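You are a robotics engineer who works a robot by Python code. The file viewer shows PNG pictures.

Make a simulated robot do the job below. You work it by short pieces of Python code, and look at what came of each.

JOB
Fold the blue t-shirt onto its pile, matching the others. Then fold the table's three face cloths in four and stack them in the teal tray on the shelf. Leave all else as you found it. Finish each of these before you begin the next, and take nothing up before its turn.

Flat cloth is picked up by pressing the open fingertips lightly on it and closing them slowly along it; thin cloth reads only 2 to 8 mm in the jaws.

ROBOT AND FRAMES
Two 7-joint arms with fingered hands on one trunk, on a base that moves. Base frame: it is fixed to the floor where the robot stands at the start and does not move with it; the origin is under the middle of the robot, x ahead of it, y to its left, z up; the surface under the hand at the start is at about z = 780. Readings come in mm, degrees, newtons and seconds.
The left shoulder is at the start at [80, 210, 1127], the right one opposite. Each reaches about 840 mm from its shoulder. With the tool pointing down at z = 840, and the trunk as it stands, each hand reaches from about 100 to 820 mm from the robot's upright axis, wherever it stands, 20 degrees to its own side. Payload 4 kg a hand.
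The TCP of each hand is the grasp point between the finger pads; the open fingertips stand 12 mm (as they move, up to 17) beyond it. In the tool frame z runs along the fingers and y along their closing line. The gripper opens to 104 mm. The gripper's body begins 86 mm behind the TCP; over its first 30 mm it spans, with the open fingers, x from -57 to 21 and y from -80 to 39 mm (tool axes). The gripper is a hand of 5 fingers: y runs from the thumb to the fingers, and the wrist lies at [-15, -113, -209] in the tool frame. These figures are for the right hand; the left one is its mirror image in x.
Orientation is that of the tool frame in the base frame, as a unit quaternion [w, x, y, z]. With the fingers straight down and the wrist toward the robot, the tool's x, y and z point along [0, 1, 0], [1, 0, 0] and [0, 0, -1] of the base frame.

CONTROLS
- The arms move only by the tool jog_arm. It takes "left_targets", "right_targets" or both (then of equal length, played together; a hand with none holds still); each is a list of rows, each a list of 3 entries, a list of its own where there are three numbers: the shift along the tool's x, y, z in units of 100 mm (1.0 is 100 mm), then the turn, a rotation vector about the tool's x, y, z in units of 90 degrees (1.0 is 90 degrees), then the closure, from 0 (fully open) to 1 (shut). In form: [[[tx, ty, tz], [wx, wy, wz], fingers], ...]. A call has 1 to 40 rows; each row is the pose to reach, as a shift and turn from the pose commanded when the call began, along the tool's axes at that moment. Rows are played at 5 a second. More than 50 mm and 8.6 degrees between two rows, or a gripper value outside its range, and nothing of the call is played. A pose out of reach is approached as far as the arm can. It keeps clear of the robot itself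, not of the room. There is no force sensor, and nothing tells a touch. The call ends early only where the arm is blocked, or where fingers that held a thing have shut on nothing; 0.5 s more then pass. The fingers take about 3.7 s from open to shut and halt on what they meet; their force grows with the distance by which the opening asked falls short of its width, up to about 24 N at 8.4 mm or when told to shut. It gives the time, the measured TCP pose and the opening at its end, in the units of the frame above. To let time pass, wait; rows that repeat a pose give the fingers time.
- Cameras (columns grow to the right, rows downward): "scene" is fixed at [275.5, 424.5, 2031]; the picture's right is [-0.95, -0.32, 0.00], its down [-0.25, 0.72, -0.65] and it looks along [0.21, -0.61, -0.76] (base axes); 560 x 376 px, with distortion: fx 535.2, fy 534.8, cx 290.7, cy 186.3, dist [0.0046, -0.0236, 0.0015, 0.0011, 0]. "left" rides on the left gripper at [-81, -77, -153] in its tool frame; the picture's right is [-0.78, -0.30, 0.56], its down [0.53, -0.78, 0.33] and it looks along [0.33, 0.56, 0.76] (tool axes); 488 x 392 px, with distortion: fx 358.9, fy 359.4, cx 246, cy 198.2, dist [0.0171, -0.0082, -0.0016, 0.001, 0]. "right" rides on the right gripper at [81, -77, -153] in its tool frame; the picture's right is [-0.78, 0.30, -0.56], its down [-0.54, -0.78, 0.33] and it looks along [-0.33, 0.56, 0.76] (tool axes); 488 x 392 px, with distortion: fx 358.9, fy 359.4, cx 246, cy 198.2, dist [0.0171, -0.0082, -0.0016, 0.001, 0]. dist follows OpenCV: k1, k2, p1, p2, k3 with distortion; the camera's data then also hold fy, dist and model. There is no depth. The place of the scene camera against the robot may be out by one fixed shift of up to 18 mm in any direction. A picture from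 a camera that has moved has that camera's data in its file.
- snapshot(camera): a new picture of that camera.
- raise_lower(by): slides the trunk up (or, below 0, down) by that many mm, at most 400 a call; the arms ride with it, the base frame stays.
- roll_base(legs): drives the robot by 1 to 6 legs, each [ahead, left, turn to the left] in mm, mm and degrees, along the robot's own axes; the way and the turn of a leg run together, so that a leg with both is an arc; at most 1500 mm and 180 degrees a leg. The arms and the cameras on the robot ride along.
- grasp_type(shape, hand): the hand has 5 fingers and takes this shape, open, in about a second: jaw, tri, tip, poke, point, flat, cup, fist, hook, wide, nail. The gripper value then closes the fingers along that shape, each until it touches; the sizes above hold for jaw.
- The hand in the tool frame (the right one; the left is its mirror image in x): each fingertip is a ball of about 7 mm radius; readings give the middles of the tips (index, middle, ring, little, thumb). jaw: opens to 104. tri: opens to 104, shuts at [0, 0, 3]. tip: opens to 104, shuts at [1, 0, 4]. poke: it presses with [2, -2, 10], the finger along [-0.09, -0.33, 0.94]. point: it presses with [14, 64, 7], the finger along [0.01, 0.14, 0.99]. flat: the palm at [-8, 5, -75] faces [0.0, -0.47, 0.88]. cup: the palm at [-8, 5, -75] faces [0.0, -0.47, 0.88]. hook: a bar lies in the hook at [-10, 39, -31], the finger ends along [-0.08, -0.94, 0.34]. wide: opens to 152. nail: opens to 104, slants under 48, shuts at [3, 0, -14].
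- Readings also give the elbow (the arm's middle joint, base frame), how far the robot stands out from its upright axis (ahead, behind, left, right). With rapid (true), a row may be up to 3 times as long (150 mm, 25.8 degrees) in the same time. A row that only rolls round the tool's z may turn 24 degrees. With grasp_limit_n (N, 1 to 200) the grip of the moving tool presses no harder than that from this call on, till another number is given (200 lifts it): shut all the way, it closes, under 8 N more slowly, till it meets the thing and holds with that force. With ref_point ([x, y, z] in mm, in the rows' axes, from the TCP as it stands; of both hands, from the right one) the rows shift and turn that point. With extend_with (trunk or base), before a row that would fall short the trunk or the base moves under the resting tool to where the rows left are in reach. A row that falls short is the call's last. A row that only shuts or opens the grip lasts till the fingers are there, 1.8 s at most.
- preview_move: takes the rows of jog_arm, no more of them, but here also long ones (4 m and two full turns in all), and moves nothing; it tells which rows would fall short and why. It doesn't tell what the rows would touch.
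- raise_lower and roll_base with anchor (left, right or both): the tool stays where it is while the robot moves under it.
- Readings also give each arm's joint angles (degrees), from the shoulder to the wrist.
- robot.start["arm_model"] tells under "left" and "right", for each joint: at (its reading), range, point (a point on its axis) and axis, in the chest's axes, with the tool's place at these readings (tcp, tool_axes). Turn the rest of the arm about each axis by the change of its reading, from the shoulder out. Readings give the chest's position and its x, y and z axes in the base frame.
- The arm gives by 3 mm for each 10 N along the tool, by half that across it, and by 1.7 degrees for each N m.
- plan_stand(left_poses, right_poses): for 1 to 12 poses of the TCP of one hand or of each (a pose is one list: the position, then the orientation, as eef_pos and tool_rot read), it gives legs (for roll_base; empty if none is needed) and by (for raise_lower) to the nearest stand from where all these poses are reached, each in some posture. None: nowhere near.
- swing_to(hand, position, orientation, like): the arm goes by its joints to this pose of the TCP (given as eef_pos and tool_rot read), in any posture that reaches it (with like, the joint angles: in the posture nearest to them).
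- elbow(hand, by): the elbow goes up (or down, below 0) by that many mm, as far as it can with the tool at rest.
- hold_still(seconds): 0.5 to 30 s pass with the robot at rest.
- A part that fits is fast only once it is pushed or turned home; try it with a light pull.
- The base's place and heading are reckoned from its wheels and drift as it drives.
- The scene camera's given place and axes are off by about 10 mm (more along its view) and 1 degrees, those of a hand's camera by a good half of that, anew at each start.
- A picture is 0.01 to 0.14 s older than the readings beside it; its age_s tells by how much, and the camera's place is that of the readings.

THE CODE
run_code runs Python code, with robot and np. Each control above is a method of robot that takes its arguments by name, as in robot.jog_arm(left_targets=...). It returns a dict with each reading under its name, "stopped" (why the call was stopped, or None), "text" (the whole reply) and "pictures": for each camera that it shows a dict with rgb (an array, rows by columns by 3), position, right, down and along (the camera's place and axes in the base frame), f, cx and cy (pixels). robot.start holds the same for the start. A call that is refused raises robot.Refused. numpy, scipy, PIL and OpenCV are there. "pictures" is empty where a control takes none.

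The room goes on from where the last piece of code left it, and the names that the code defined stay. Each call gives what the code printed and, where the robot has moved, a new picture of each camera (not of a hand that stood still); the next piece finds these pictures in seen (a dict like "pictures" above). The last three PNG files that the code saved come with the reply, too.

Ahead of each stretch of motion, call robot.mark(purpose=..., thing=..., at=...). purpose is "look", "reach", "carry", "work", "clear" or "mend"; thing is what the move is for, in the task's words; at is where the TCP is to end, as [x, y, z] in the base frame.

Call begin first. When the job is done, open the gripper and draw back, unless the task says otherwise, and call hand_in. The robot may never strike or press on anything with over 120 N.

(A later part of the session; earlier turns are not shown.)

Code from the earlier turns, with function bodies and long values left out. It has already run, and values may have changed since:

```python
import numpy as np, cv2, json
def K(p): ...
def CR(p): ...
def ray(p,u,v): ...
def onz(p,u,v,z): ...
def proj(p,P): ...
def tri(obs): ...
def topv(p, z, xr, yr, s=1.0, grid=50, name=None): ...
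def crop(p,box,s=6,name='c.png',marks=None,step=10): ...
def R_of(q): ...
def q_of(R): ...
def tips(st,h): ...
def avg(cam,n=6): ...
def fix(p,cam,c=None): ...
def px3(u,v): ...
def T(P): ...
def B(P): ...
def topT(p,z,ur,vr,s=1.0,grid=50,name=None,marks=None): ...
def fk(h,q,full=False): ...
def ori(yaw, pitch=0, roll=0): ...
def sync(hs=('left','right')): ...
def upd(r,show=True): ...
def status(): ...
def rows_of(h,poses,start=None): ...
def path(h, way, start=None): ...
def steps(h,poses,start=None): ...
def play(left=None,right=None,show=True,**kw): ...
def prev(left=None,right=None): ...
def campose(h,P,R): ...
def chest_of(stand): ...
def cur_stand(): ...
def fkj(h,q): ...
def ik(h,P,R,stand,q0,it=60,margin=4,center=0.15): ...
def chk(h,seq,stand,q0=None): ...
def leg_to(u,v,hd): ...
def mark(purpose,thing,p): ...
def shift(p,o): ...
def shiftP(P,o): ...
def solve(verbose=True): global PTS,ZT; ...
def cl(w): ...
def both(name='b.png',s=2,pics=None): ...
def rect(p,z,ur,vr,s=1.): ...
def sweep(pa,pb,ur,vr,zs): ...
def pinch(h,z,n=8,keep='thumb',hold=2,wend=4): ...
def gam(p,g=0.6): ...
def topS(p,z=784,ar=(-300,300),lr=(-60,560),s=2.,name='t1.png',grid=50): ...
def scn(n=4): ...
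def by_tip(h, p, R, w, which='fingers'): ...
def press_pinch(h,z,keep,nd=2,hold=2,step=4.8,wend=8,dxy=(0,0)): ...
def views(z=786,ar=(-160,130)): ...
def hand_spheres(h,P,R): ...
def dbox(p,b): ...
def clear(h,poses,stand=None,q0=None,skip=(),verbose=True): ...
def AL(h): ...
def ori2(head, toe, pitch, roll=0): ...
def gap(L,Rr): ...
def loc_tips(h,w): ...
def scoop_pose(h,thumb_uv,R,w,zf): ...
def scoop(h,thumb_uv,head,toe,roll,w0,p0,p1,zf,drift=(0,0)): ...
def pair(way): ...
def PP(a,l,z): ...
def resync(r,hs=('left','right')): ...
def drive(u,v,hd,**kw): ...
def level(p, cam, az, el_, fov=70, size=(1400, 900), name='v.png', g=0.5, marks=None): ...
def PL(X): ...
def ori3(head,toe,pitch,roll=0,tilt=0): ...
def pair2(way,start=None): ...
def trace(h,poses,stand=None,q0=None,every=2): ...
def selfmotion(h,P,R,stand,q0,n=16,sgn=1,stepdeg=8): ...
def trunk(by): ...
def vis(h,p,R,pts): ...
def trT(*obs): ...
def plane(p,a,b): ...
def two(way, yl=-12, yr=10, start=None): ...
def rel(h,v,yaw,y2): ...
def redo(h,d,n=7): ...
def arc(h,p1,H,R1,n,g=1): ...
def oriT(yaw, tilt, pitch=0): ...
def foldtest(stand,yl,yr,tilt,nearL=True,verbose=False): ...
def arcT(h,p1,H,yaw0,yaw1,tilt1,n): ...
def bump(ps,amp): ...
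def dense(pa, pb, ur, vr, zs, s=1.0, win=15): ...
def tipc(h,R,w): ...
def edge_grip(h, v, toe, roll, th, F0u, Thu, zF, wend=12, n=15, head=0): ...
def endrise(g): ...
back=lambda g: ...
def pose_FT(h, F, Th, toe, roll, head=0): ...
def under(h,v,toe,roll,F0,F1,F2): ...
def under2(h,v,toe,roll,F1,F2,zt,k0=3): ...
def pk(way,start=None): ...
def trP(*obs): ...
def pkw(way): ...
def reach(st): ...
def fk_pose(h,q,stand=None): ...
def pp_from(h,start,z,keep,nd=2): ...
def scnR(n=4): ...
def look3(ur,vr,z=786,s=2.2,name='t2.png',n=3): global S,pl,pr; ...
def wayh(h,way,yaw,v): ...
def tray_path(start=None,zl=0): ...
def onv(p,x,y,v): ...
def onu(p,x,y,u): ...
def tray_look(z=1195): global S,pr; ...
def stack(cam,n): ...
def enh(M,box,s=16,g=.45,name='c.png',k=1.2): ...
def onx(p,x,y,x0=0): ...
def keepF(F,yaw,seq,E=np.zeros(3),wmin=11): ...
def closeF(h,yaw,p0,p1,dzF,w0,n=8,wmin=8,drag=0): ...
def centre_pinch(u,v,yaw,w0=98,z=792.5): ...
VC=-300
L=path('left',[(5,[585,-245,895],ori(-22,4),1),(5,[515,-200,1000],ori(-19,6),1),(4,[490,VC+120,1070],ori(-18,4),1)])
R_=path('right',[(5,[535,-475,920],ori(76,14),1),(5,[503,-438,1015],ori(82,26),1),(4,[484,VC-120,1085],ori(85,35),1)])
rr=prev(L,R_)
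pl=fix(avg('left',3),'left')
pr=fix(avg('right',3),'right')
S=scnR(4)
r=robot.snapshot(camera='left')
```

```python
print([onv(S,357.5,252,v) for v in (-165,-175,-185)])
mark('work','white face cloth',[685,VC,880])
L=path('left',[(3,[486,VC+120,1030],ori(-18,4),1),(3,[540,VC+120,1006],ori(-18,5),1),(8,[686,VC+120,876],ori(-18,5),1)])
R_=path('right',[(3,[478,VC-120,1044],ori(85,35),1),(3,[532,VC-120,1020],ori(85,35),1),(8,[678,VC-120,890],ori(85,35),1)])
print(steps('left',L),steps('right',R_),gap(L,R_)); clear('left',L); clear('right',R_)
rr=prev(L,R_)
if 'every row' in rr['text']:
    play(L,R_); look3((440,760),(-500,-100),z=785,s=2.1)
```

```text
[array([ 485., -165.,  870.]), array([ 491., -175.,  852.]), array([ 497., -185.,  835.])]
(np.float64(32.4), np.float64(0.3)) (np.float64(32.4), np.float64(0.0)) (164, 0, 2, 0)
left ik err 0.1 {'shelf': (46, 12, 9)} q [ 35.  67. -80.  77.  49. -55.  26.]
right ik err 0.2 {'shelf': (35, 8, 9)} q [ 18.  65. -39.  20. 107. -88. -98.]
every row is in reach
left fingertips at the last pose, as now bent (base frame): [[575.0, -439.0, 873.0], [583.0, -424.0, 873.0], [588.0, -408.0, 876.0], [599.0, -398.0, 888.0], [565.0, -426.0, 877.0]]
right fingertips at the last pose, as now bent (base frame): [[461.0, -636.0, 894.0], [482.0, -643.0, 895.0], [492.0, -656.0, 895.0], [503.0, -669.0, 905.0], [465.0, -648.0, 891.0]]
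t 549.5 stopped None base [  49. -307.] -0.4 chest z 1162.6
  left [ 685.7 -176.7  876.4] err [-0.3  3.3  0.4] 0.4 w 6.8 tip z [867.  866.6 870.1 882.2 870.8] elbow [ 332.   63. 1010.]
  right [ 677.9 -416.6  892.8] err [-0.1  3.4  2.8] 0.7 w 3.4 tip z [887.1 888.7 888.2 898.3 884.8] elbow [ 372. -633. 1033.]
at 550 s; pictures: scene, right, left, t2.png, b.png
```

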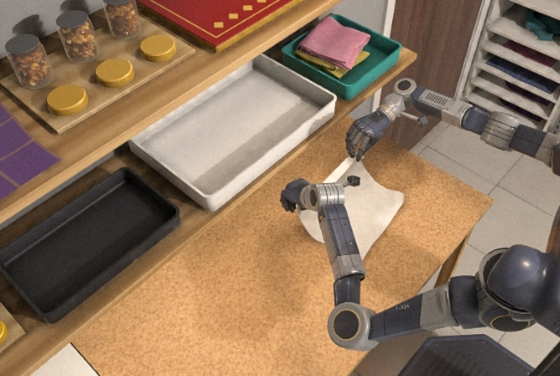

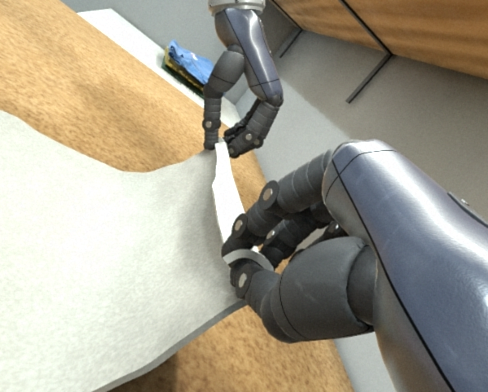

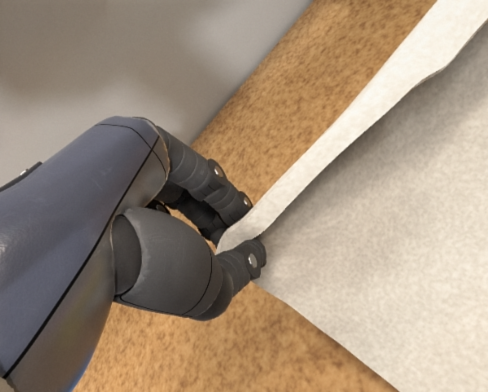

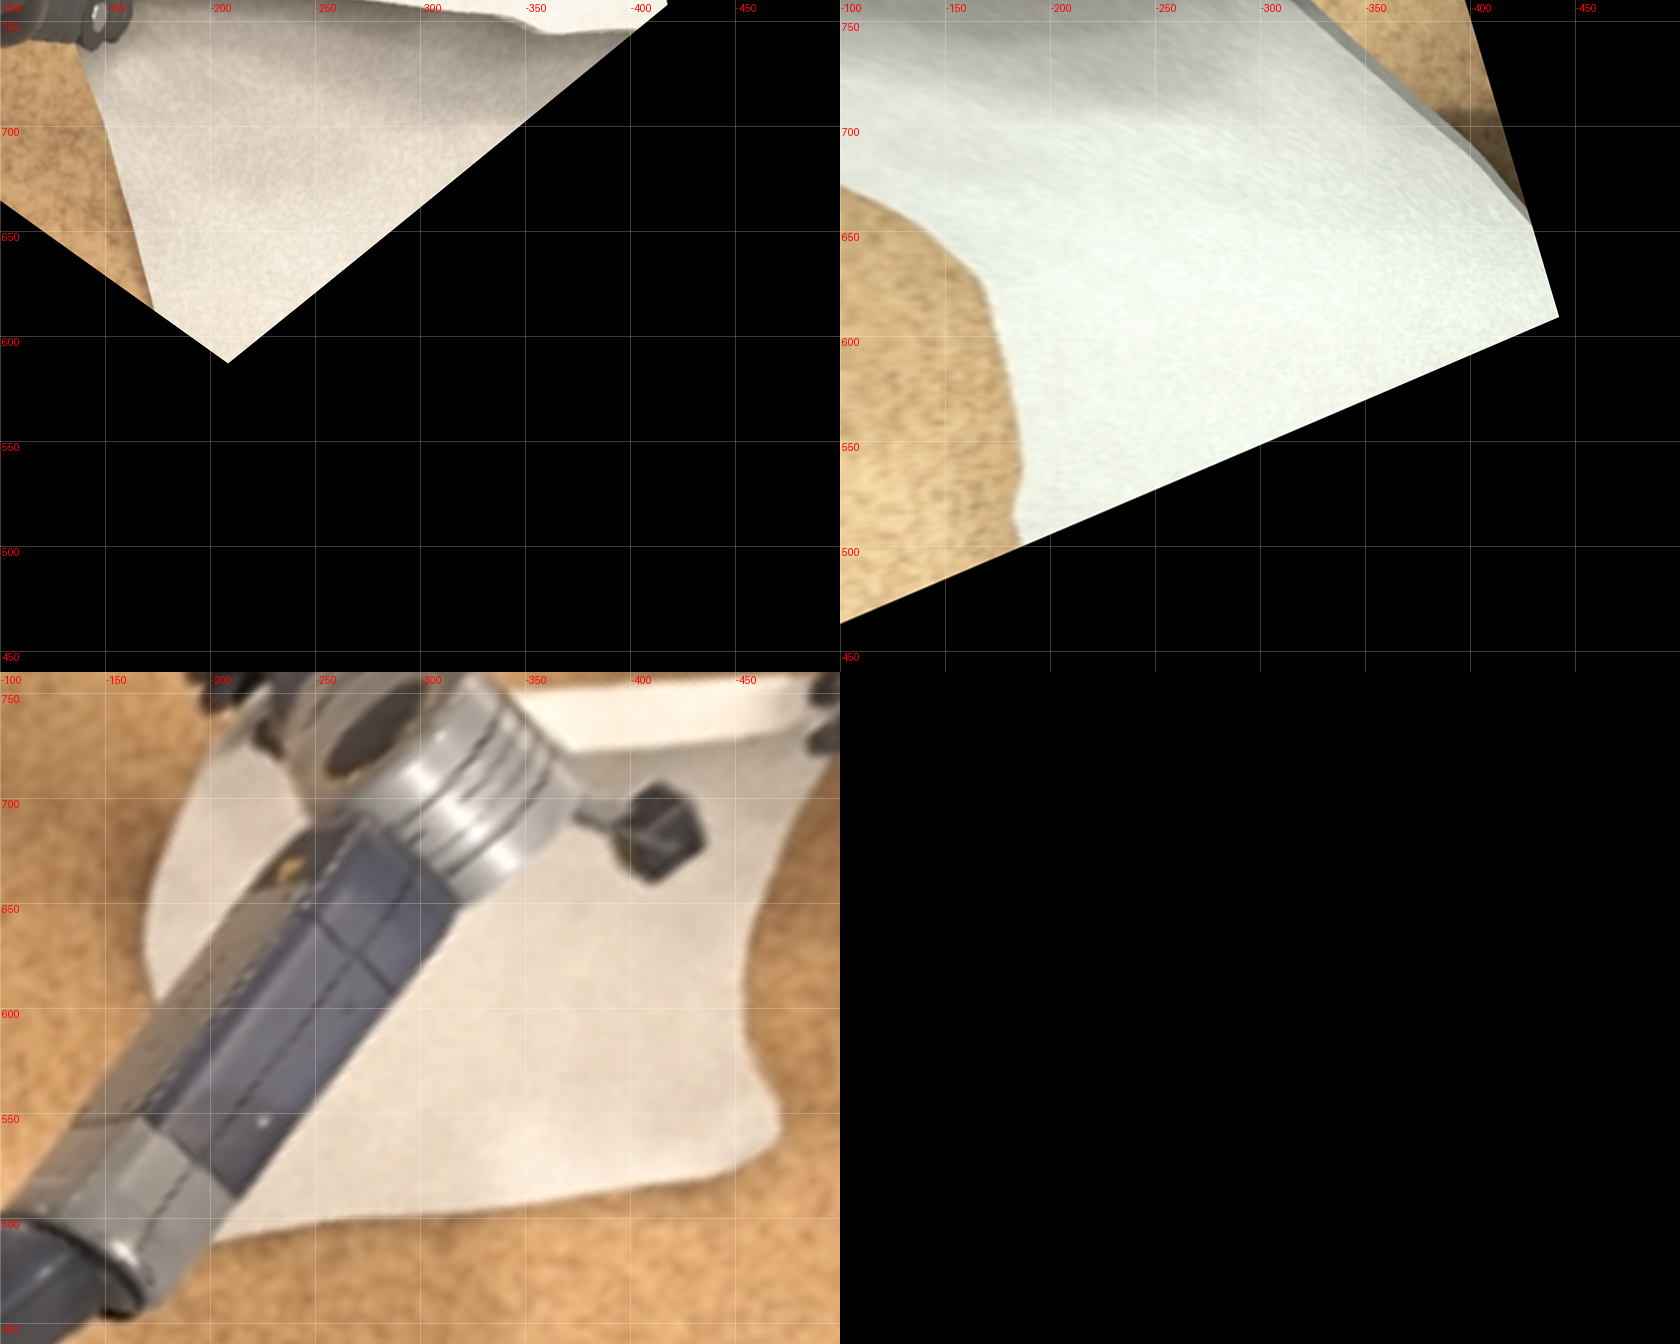

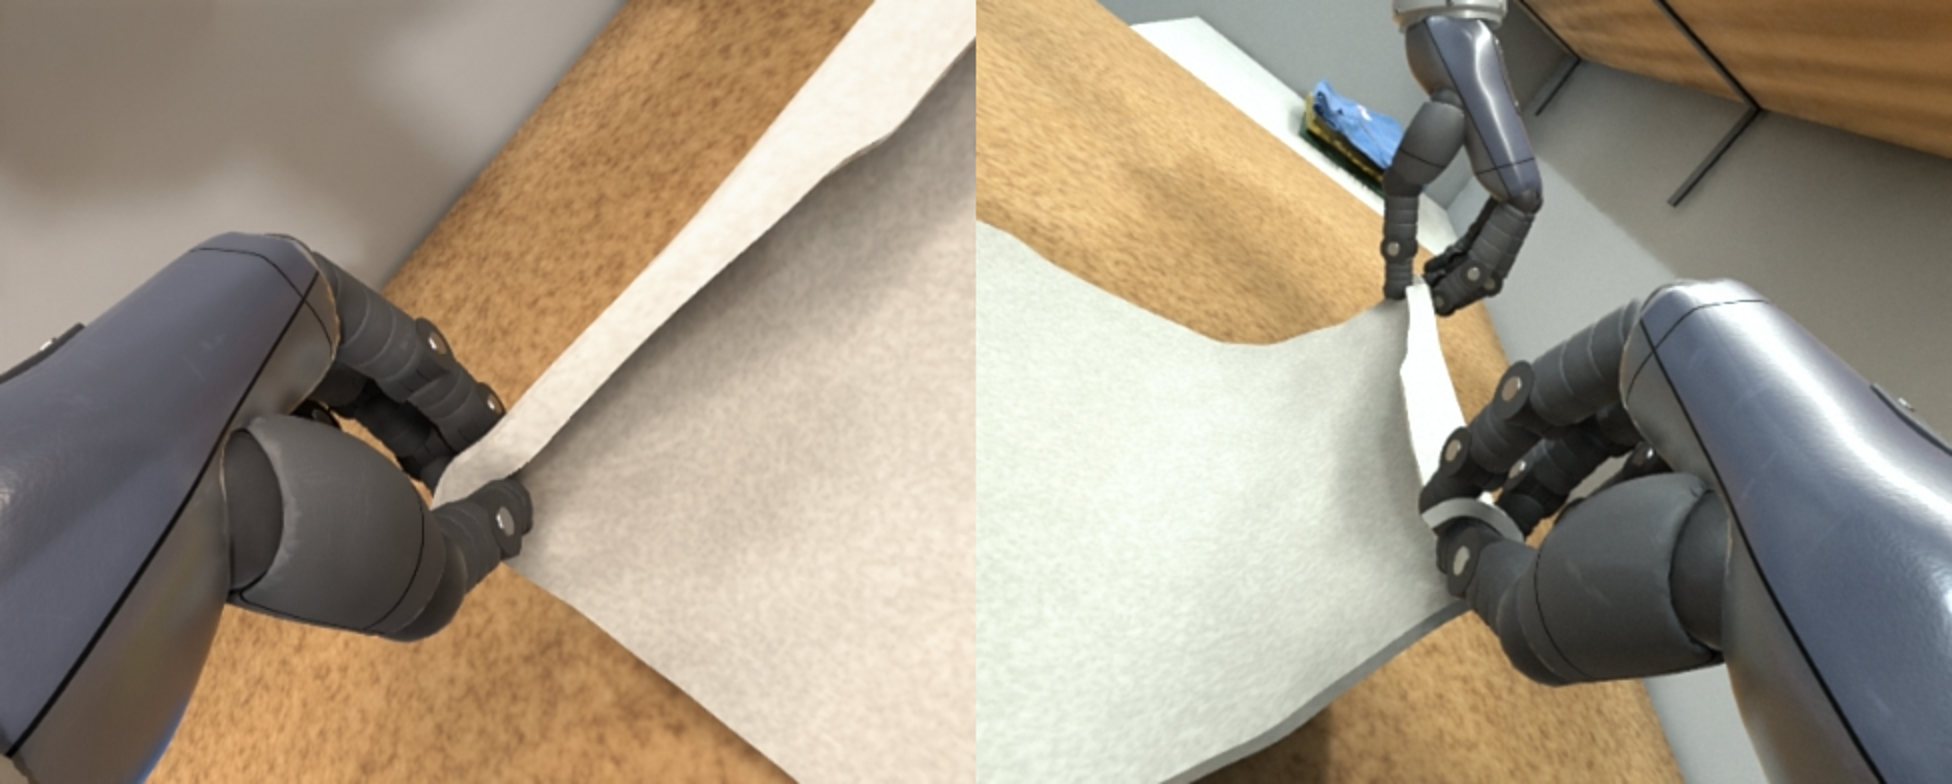

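```python
S=scnR(24)
q=dict(S); a=S['rgb'].astype(float); q['rgb']=np.clip((a-110)*2.0,0,255).astype(np.uint8)
crop(q,(350,175,420,265),12,'c.png',step=5)
```

```text
at 550 s; pictures: c.png
```

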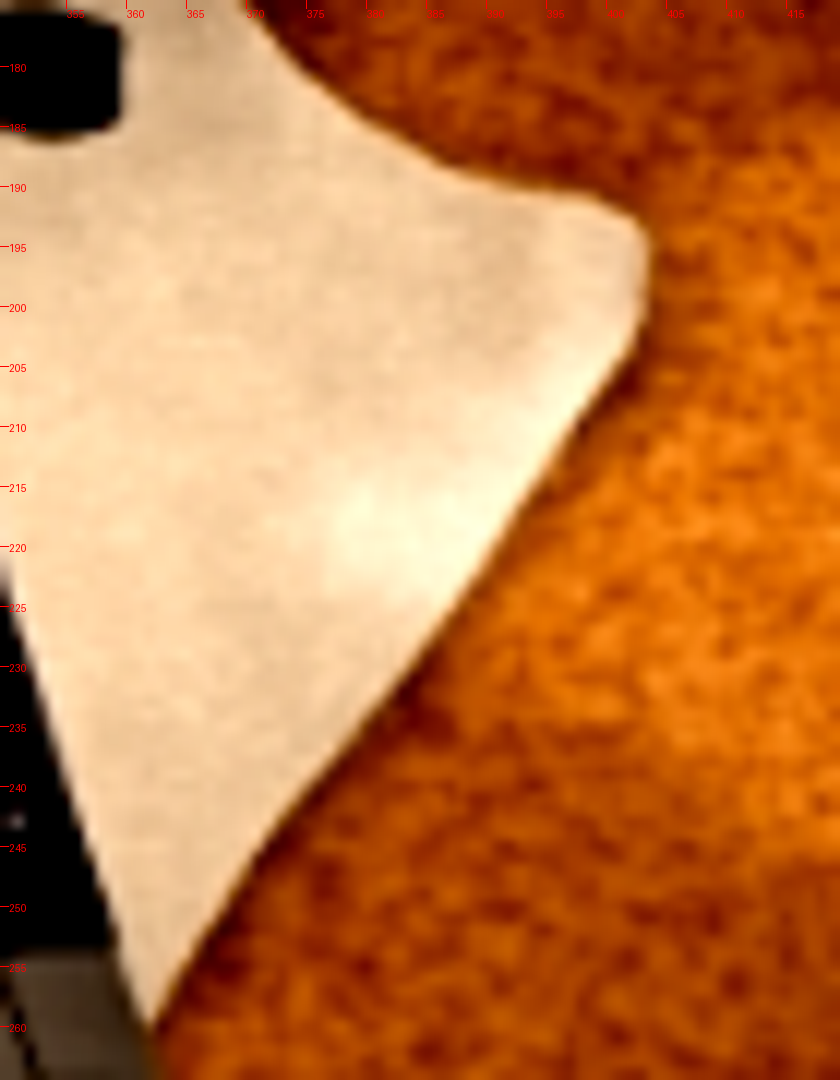

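```python
mark('mend','white face cloth',[705,VC-10,945])
L=path('left',[(6,[706,VC+110,936],ori(-18,7),1)])
R_=path('right',[(6,[702,VC-130,960],ori(74,33),1)])
print(steps('left',L),steps('right',R_),gap(L,R_)); clear('left',L); clear('right',R_)
rr=prev(L,R_)
if 'every row' in rr['text']:
    play(L,R_); look3((480,800),(-510,-110),z=785,s=2.1)
```

```text
(np.float64(15.4), np.float64(0.3)) (np.float64(18.0), np.float64(1.9)) (161, 5, 2, 0)
left ik err 0.0 {'shelf': (5, 5, 9)} q [ 30.  67. -66.  75.  47. -64.  20.]
right ik err 0.1 {'shelf': (24, 5, 9)} q [ 24.  65. -38.  40. 102. -79. -78.]
every row is in reach
left fingertips at the last pose, as now bent (base frame): [[589.0, -455.0, 934.0], [598.0, -440.0, 933.0], [603.0, -425.0, 936.0], [614.0, -414.0, 949.0], [580.0, -443.0, 937.0]]
right fingertips at the last pose, as now bent (base frame): [[481.0, -653.0, 964.0], [500.0, -664.0, 965.0], [508.0, -680.0, 965.0], [516.0, -693.0, 975.0], [483.0, -666.0, 961.0]]
t 551.2 stopped None base [  49. -307.] -0.4 chest z 1163.0
  left [ 705.9 -187.6  935.5] err [-0.1  2.4 -0.5] 0.2 w 6.8 tip z [926.5 926.  929.3 941.4 929.9] elbow [ 357.   56. 1042.]
  right [ 700.7 -426.   962.7] err [-1.3  4.   2.7] 1.1 w 3.4 tip z [956.8 958.3 958.  968.2 955.2] elbow [ 358. -669. 1043.]
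at 551 s; pictures: scene, right, left, t2.png, b.png
```

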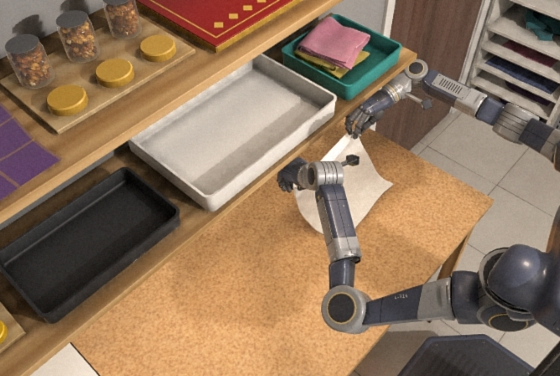

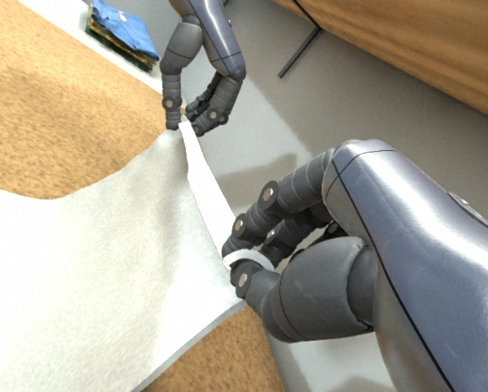

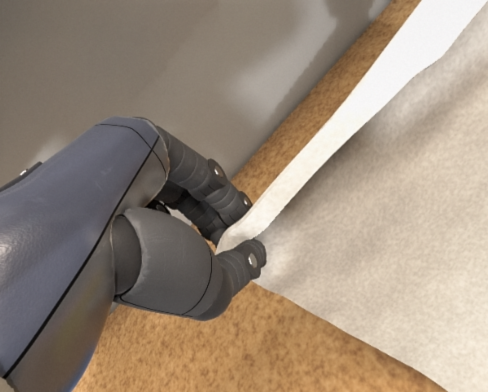

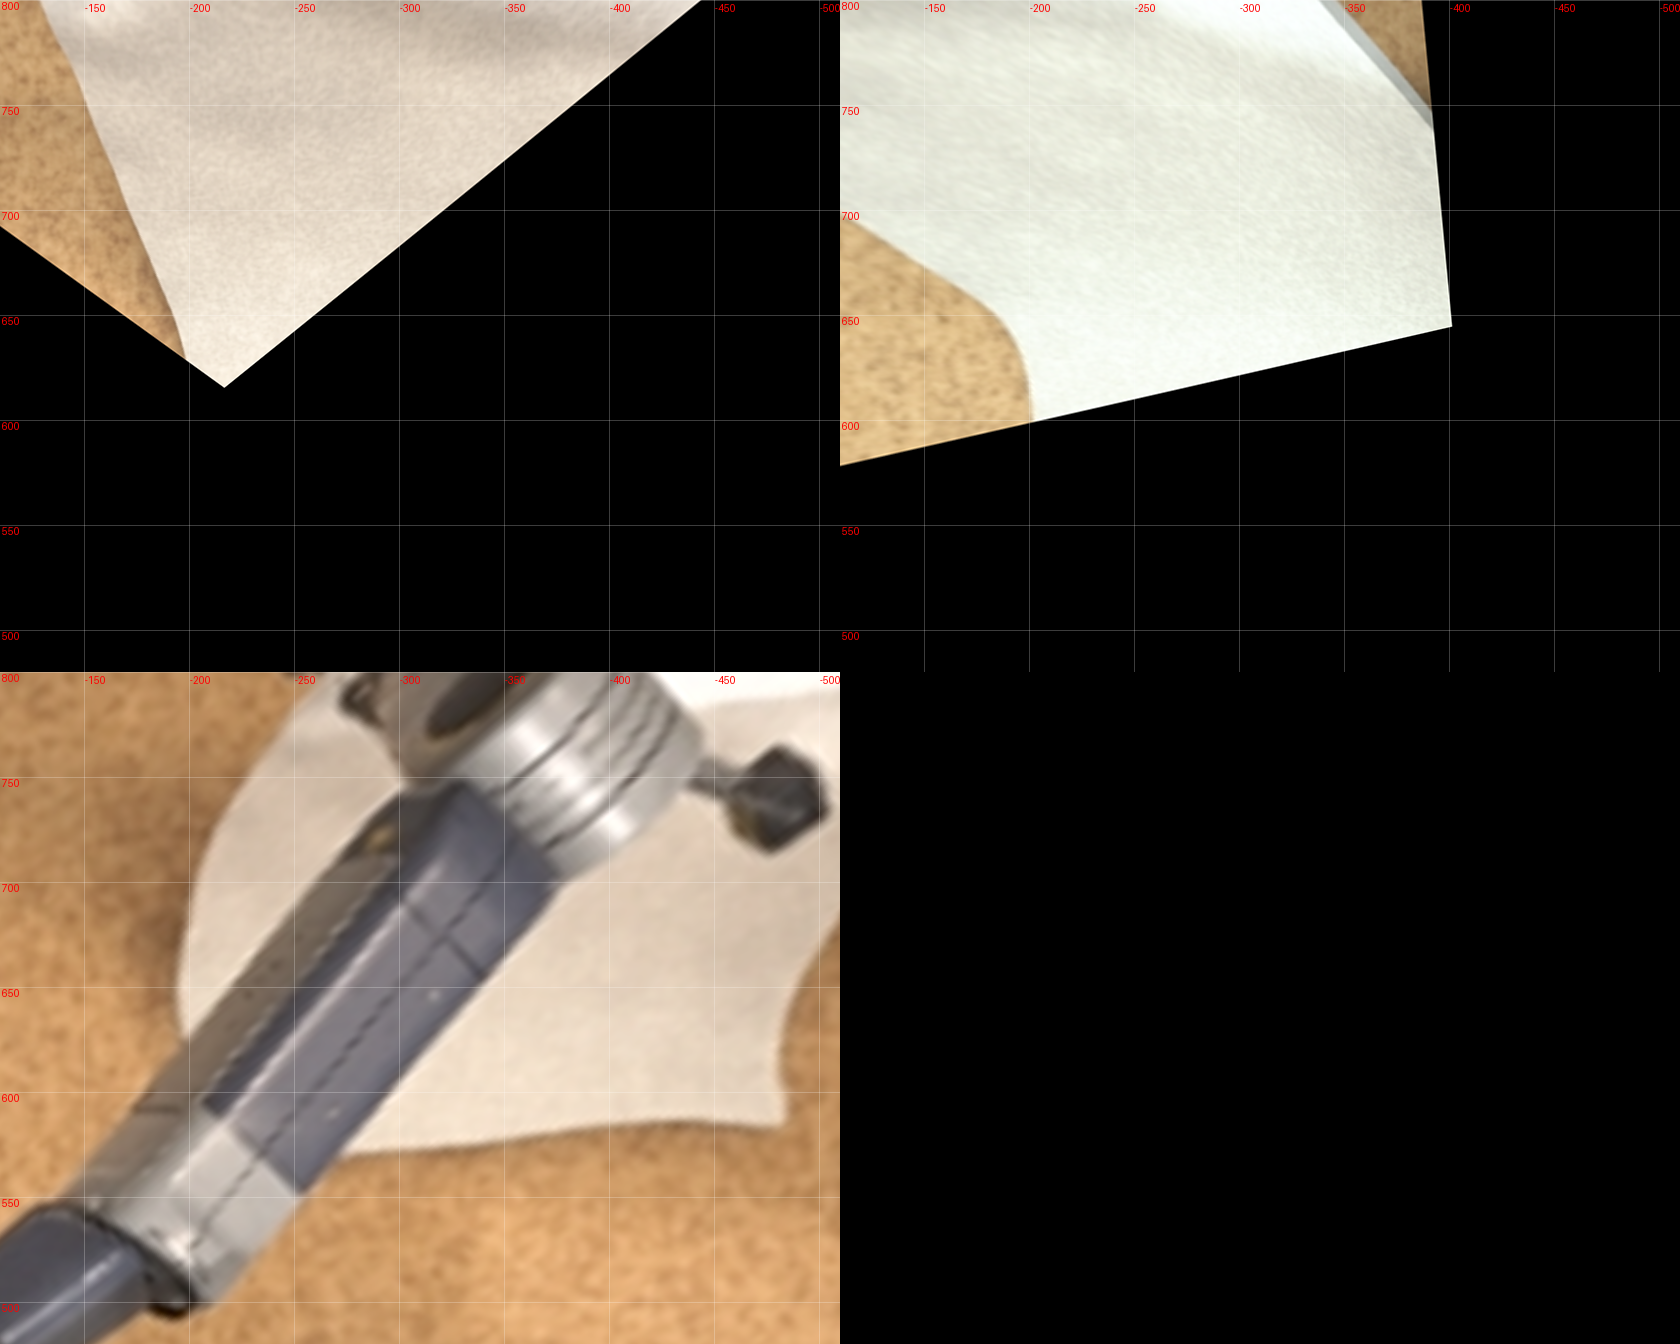

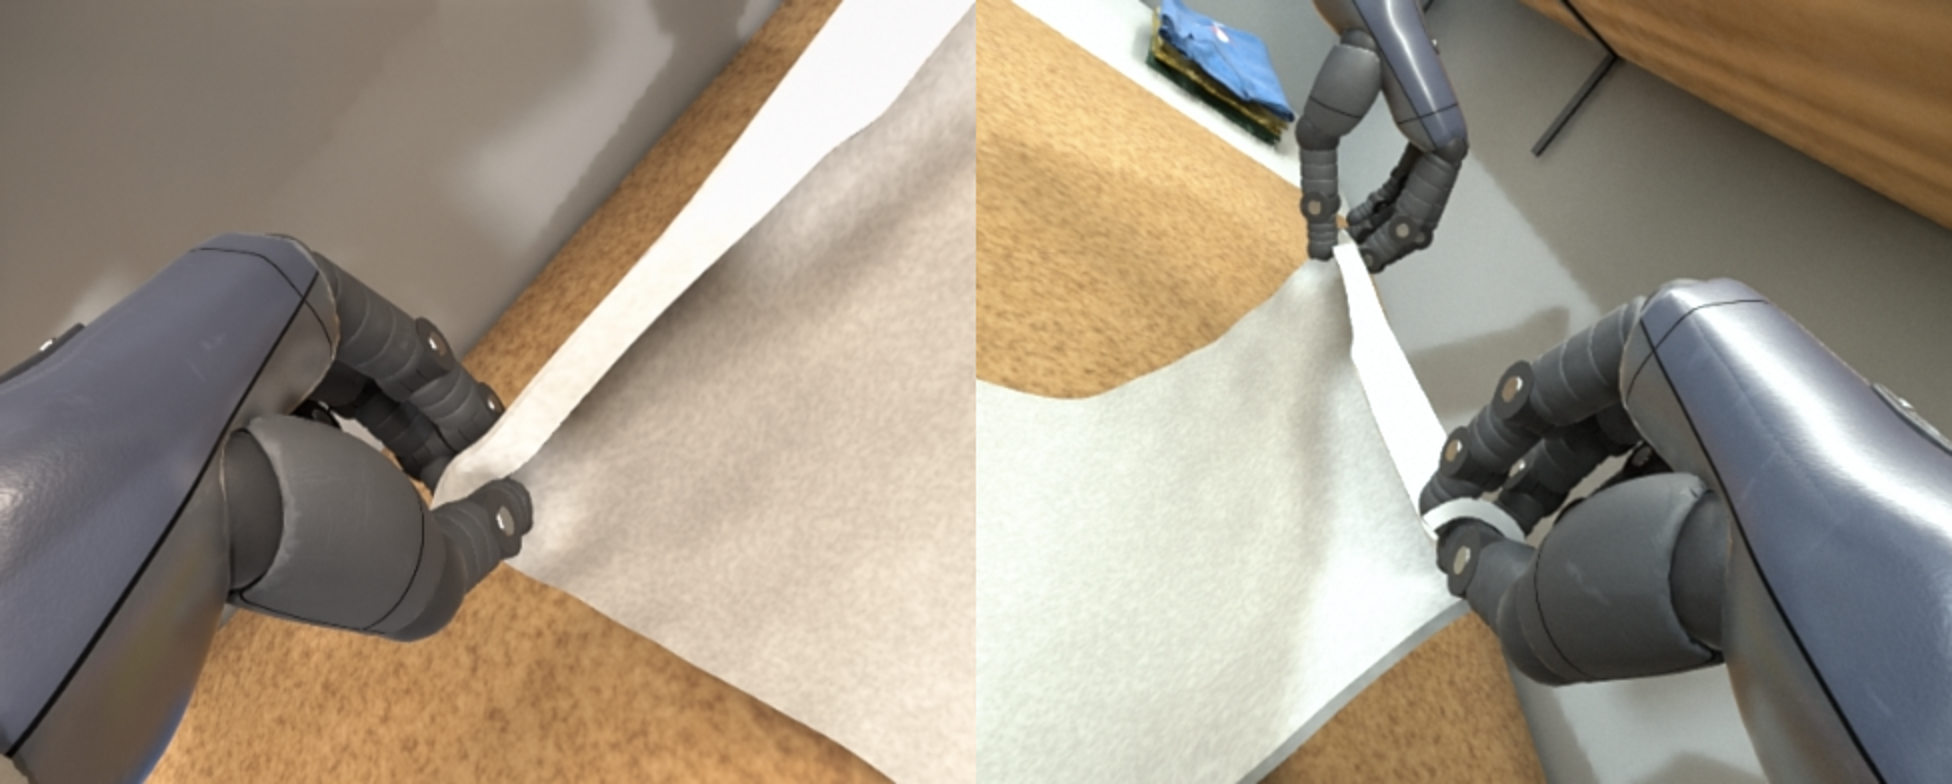

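```python
mark('work','white face cloth',[608,-340,817])
L=path('left',[(5,[712,-207,878],ori(-16,5),1),(3,[672,-213,862],ori(-15,3),1),(3,[632,-218,838],ori(-14,1.5),1),(3,[609,-221,817],ori(-14,0),1)])
R_=path('right',[(5,[712,-451,892],ori(70,30),1),(3,[676,-458,872],ori(80,30),1),(3,[638,-464,843],ori(90,30),1),(3,[614,-467,816],ori(96,30),1)])
print(steps('left',L),steps('right',R_),gap(L,R_)); clear('left',L); clear('right',R_)
rr=prev(L,R_)
```

```text
(np.float64(17.3), np.float64(0.7)) (np.float64(19.1), np.float64(3.3)) (161, 0, 2, 0)
left ik err 0.0 {'shelf': (5, 0, 9), 'table': (46, 13, 0)} q [ 34.  50. -76.  88.  28. -68.  34.]
right ik err 0.2 {'shelf': (27, 0, 9), 'table': (36, 13, 7)} q [  23.   62.  -50.   17.  108.  -97. -111.]
every row is in reach
left fingertips at the last pose, as now bent (base frame): [[489.0, -447.0, 813.0], [496.0, -432.0, 813.0], [500.0, -416.0, 817.0], [511.0, -406.0, 829.0], [478.0, -436.0, 818.0]]
right fingertips at the last pose, as now bent (base frame): [[383.0, -655.0, 818.0], [404.0, -658.0, 819.0], [417.0, -670.0, 820.0], [430.0, -679.0, 831.0], [389.0, -666.0, 817.0]]
at 551 s; pictures: scene
```

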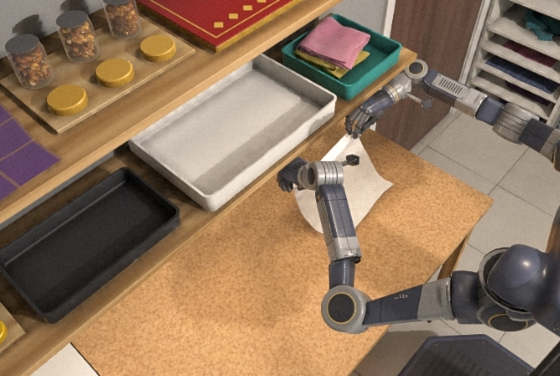

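```python
L=path('left',[(5,[708,-207,877],ori(-16,7),1),(3,[672,-213,861],ori(-15,3),1),(3,[632,-218,838],ori(-14,1.5),1),(3,[609,-221,817],ori(-14,0),1)])
R_=path('right',[(5,[710,-451,891],ori(70,30),1),(3,[676,-458,871],ori(80,30),1),(3,[638,-464,843],ori(88,29),1),(3,[614,-467,816],ori(93,28),1)])
clear('left',L)
play(L,R_); look3((510,780),(-530,-150),z=789,s=2.3)
```

```text
left ik err 0.0 {'shelf': (7, 0, 9), 'table': (46, 13, 0)} q [ 34.  49. -76.  88.  28. -68.  34.]
t 555.2 stopped None base [  49. -307.] -0.4 chest z 1162.7
  left [ 609.3 -219.5  817.5] err [0.3 1.5 0.5] 0.4 w 6.8 tip z [806.8 806.6 810.7 822.4 812. ] elbow [310.  51. 974.]
  right [ 615.1 -463.4  818.1] err [1.1 3.6 2.1] 0.9 w 1.3 tip z [812.3 811.7 813.  824.1 810.3] elbow [ 341. -661. 1008.]
at 555 s; pictures: scene, right, left, t2.png, b.png
```

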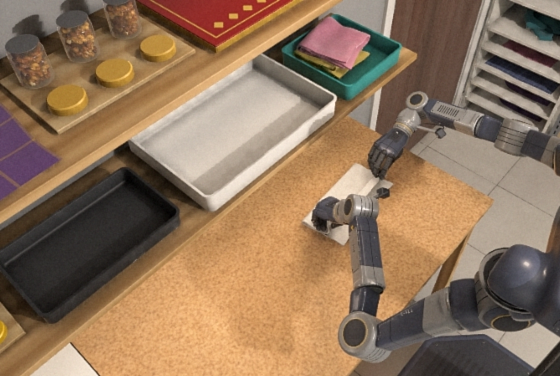

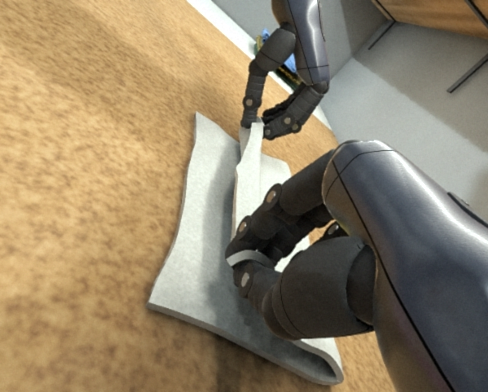

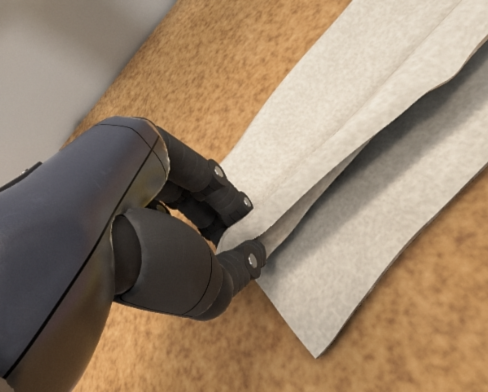

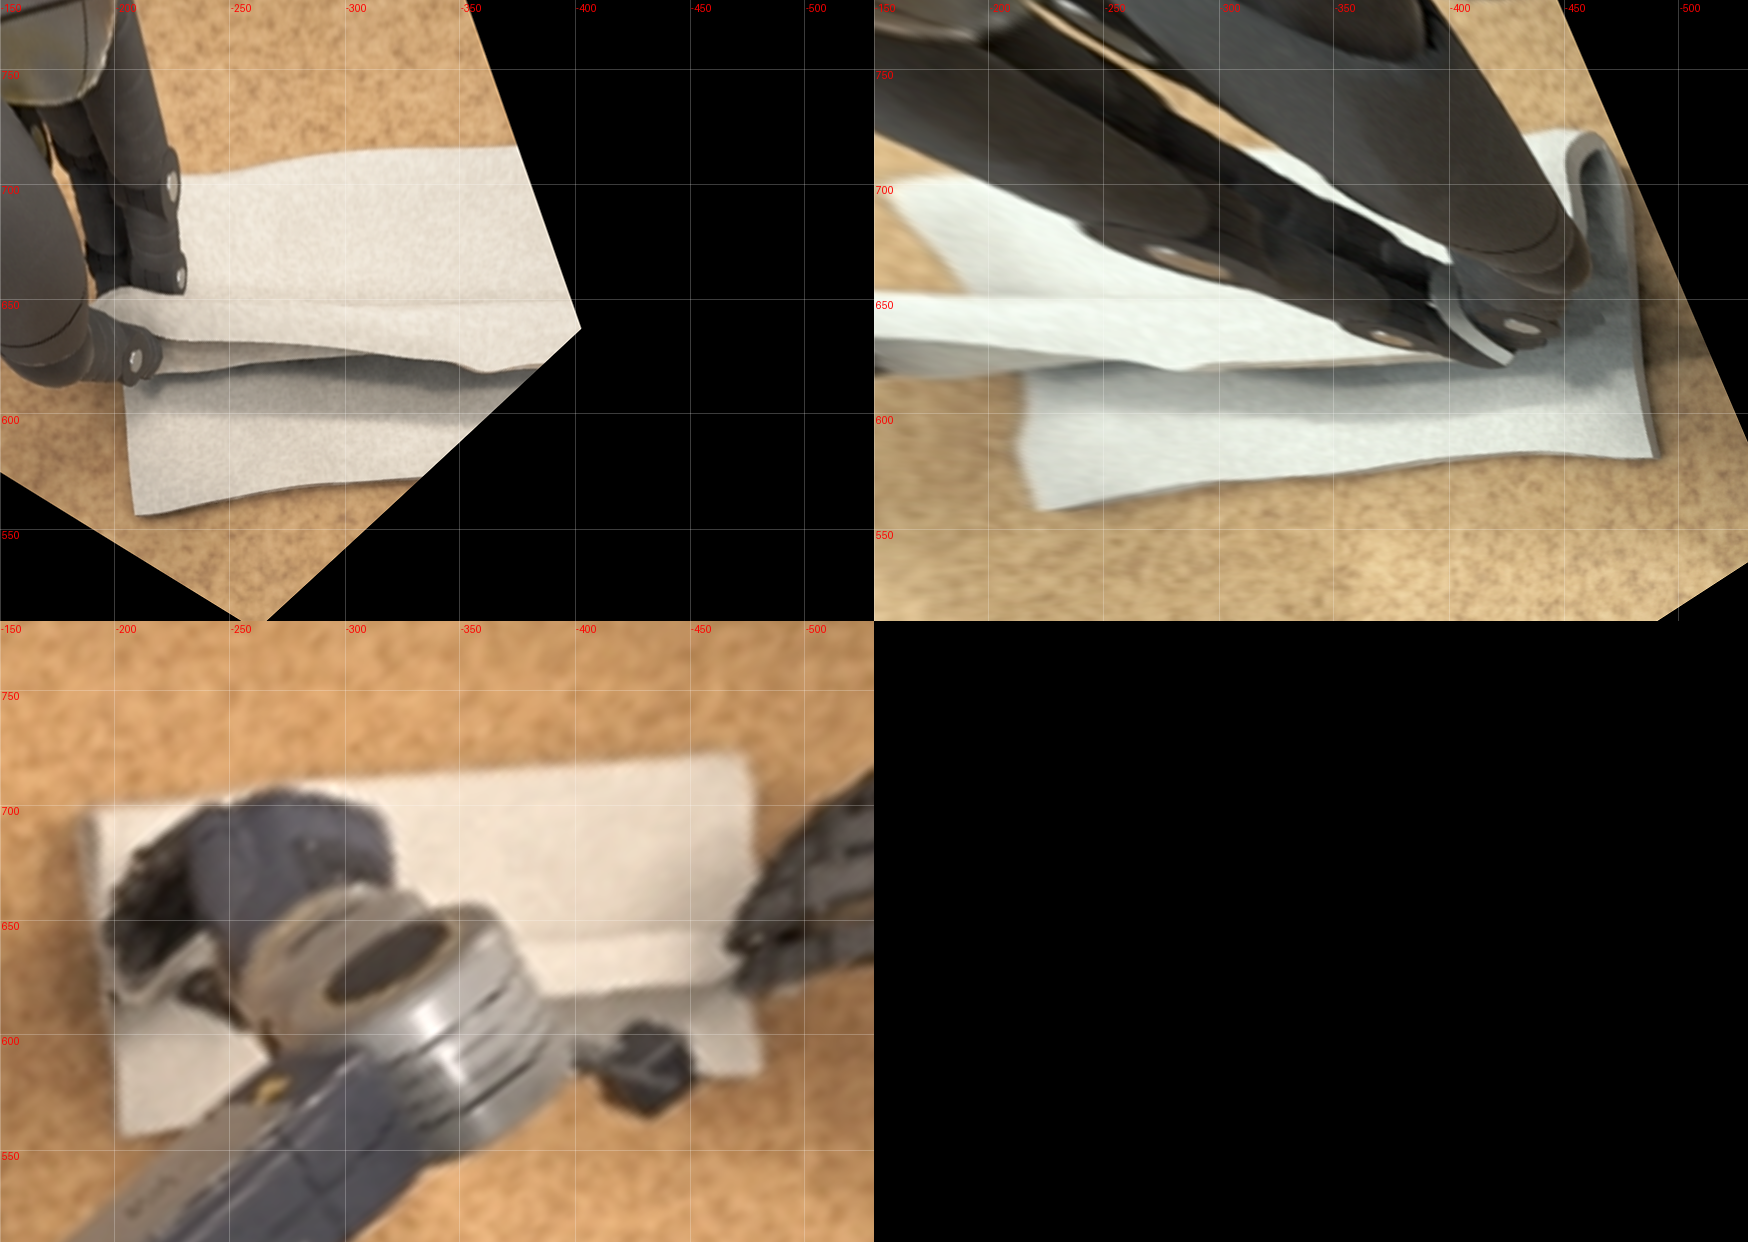

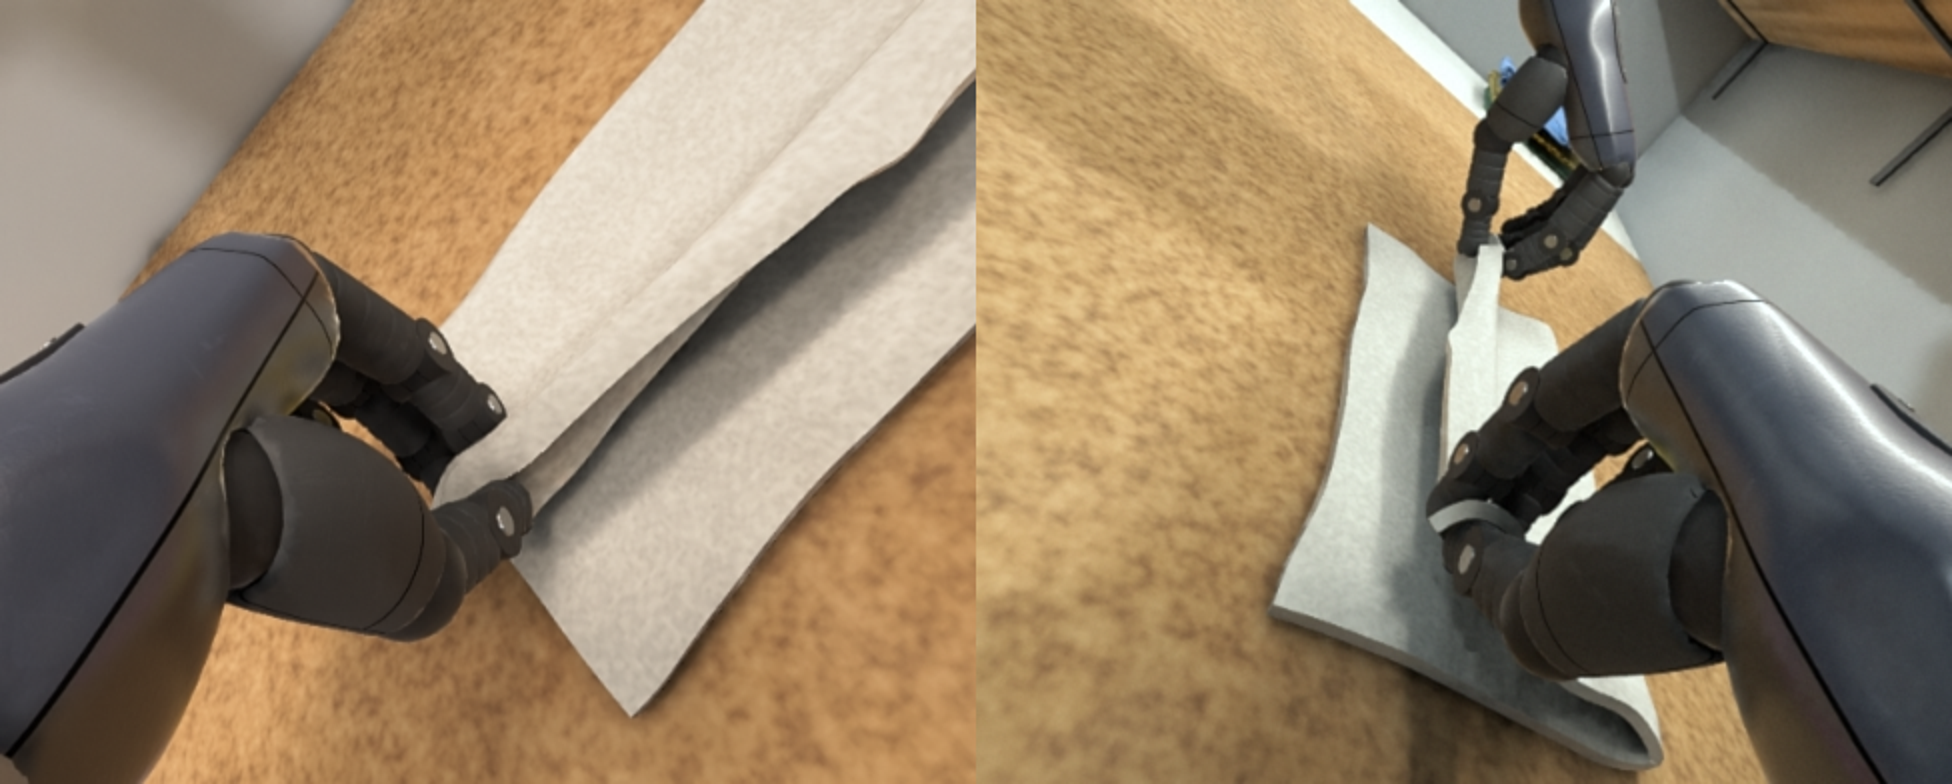

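```python
mark('work','white face cloth',[600,-343,813])
L=path('left',[(3,[597,-222,814],ori(-12,-5),1)])
R_=path('right',[(3,[602,-469,811],ori(96,22),1)])
play(L,R_,show=False)
mark('clear','white face cloth',[585,-350,842])
L=path('left',[(4,[581,-219,812],ori(-12,-8),cl(41)),(2,[581,-219,812],ori(-12,-8),cl(43)),(3,[576,-215,843],ori(-13,-4),cl(44))])
R_=path('right',[(4,[604,-490,812],ori(96,8),cl(44)),(2,[604,-491,812],ori(96,7),cl(46)),(3,[606,-490,840],ori(96,4),cl(48))])
print(steps('left',L),steps('right',R_)); rr=prev(L,R_)
play(L,R_); look3((510,780),(-530,-150),z=790,s=2.3)
```

```text
(np.float64(15.2), np.float64(1.4)) (np.float64(13.5), np.float64(3.5))
every row is in reach
left fingertips at the last pose, as now bent (base frame): [[460.0, -429.0, 838.0], [468.0, -413.0, 838.0], [471.0, -398.0, 842.0], [483.0, -387.0, 854.0], [450.0, -418.0, 844.0]]
right fingertips at the last pose, as now bent (base frame): [[370.0, -675.0, 838.0], [388.0, -676.0, 837.0], [401.0, -690.0, 842.0], [415.0, -693.0, 854.0], [375.0, -685.0, 841.0]]
t 558.5 stopped None base [  49. -307.] -0.4 chest z 1162.9
  left [ 577.  -212.7  842.4] err [ 1.   2.3 -0.6] 0.5 w 41.9 tip z [829.2 829.3 832.8 845.  834.2] elbow [309.  60. 981.]
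  right [ 607.  -488.8  841.2] err [1.  1.2 1.2] 0.5 w 46.9 tip z [832.5 832.5 837.2 848.3 828.7] elbow [ 340. -694. 1045.]
at 558 s; pictures: scene, right, left, t2.png, b.png
```

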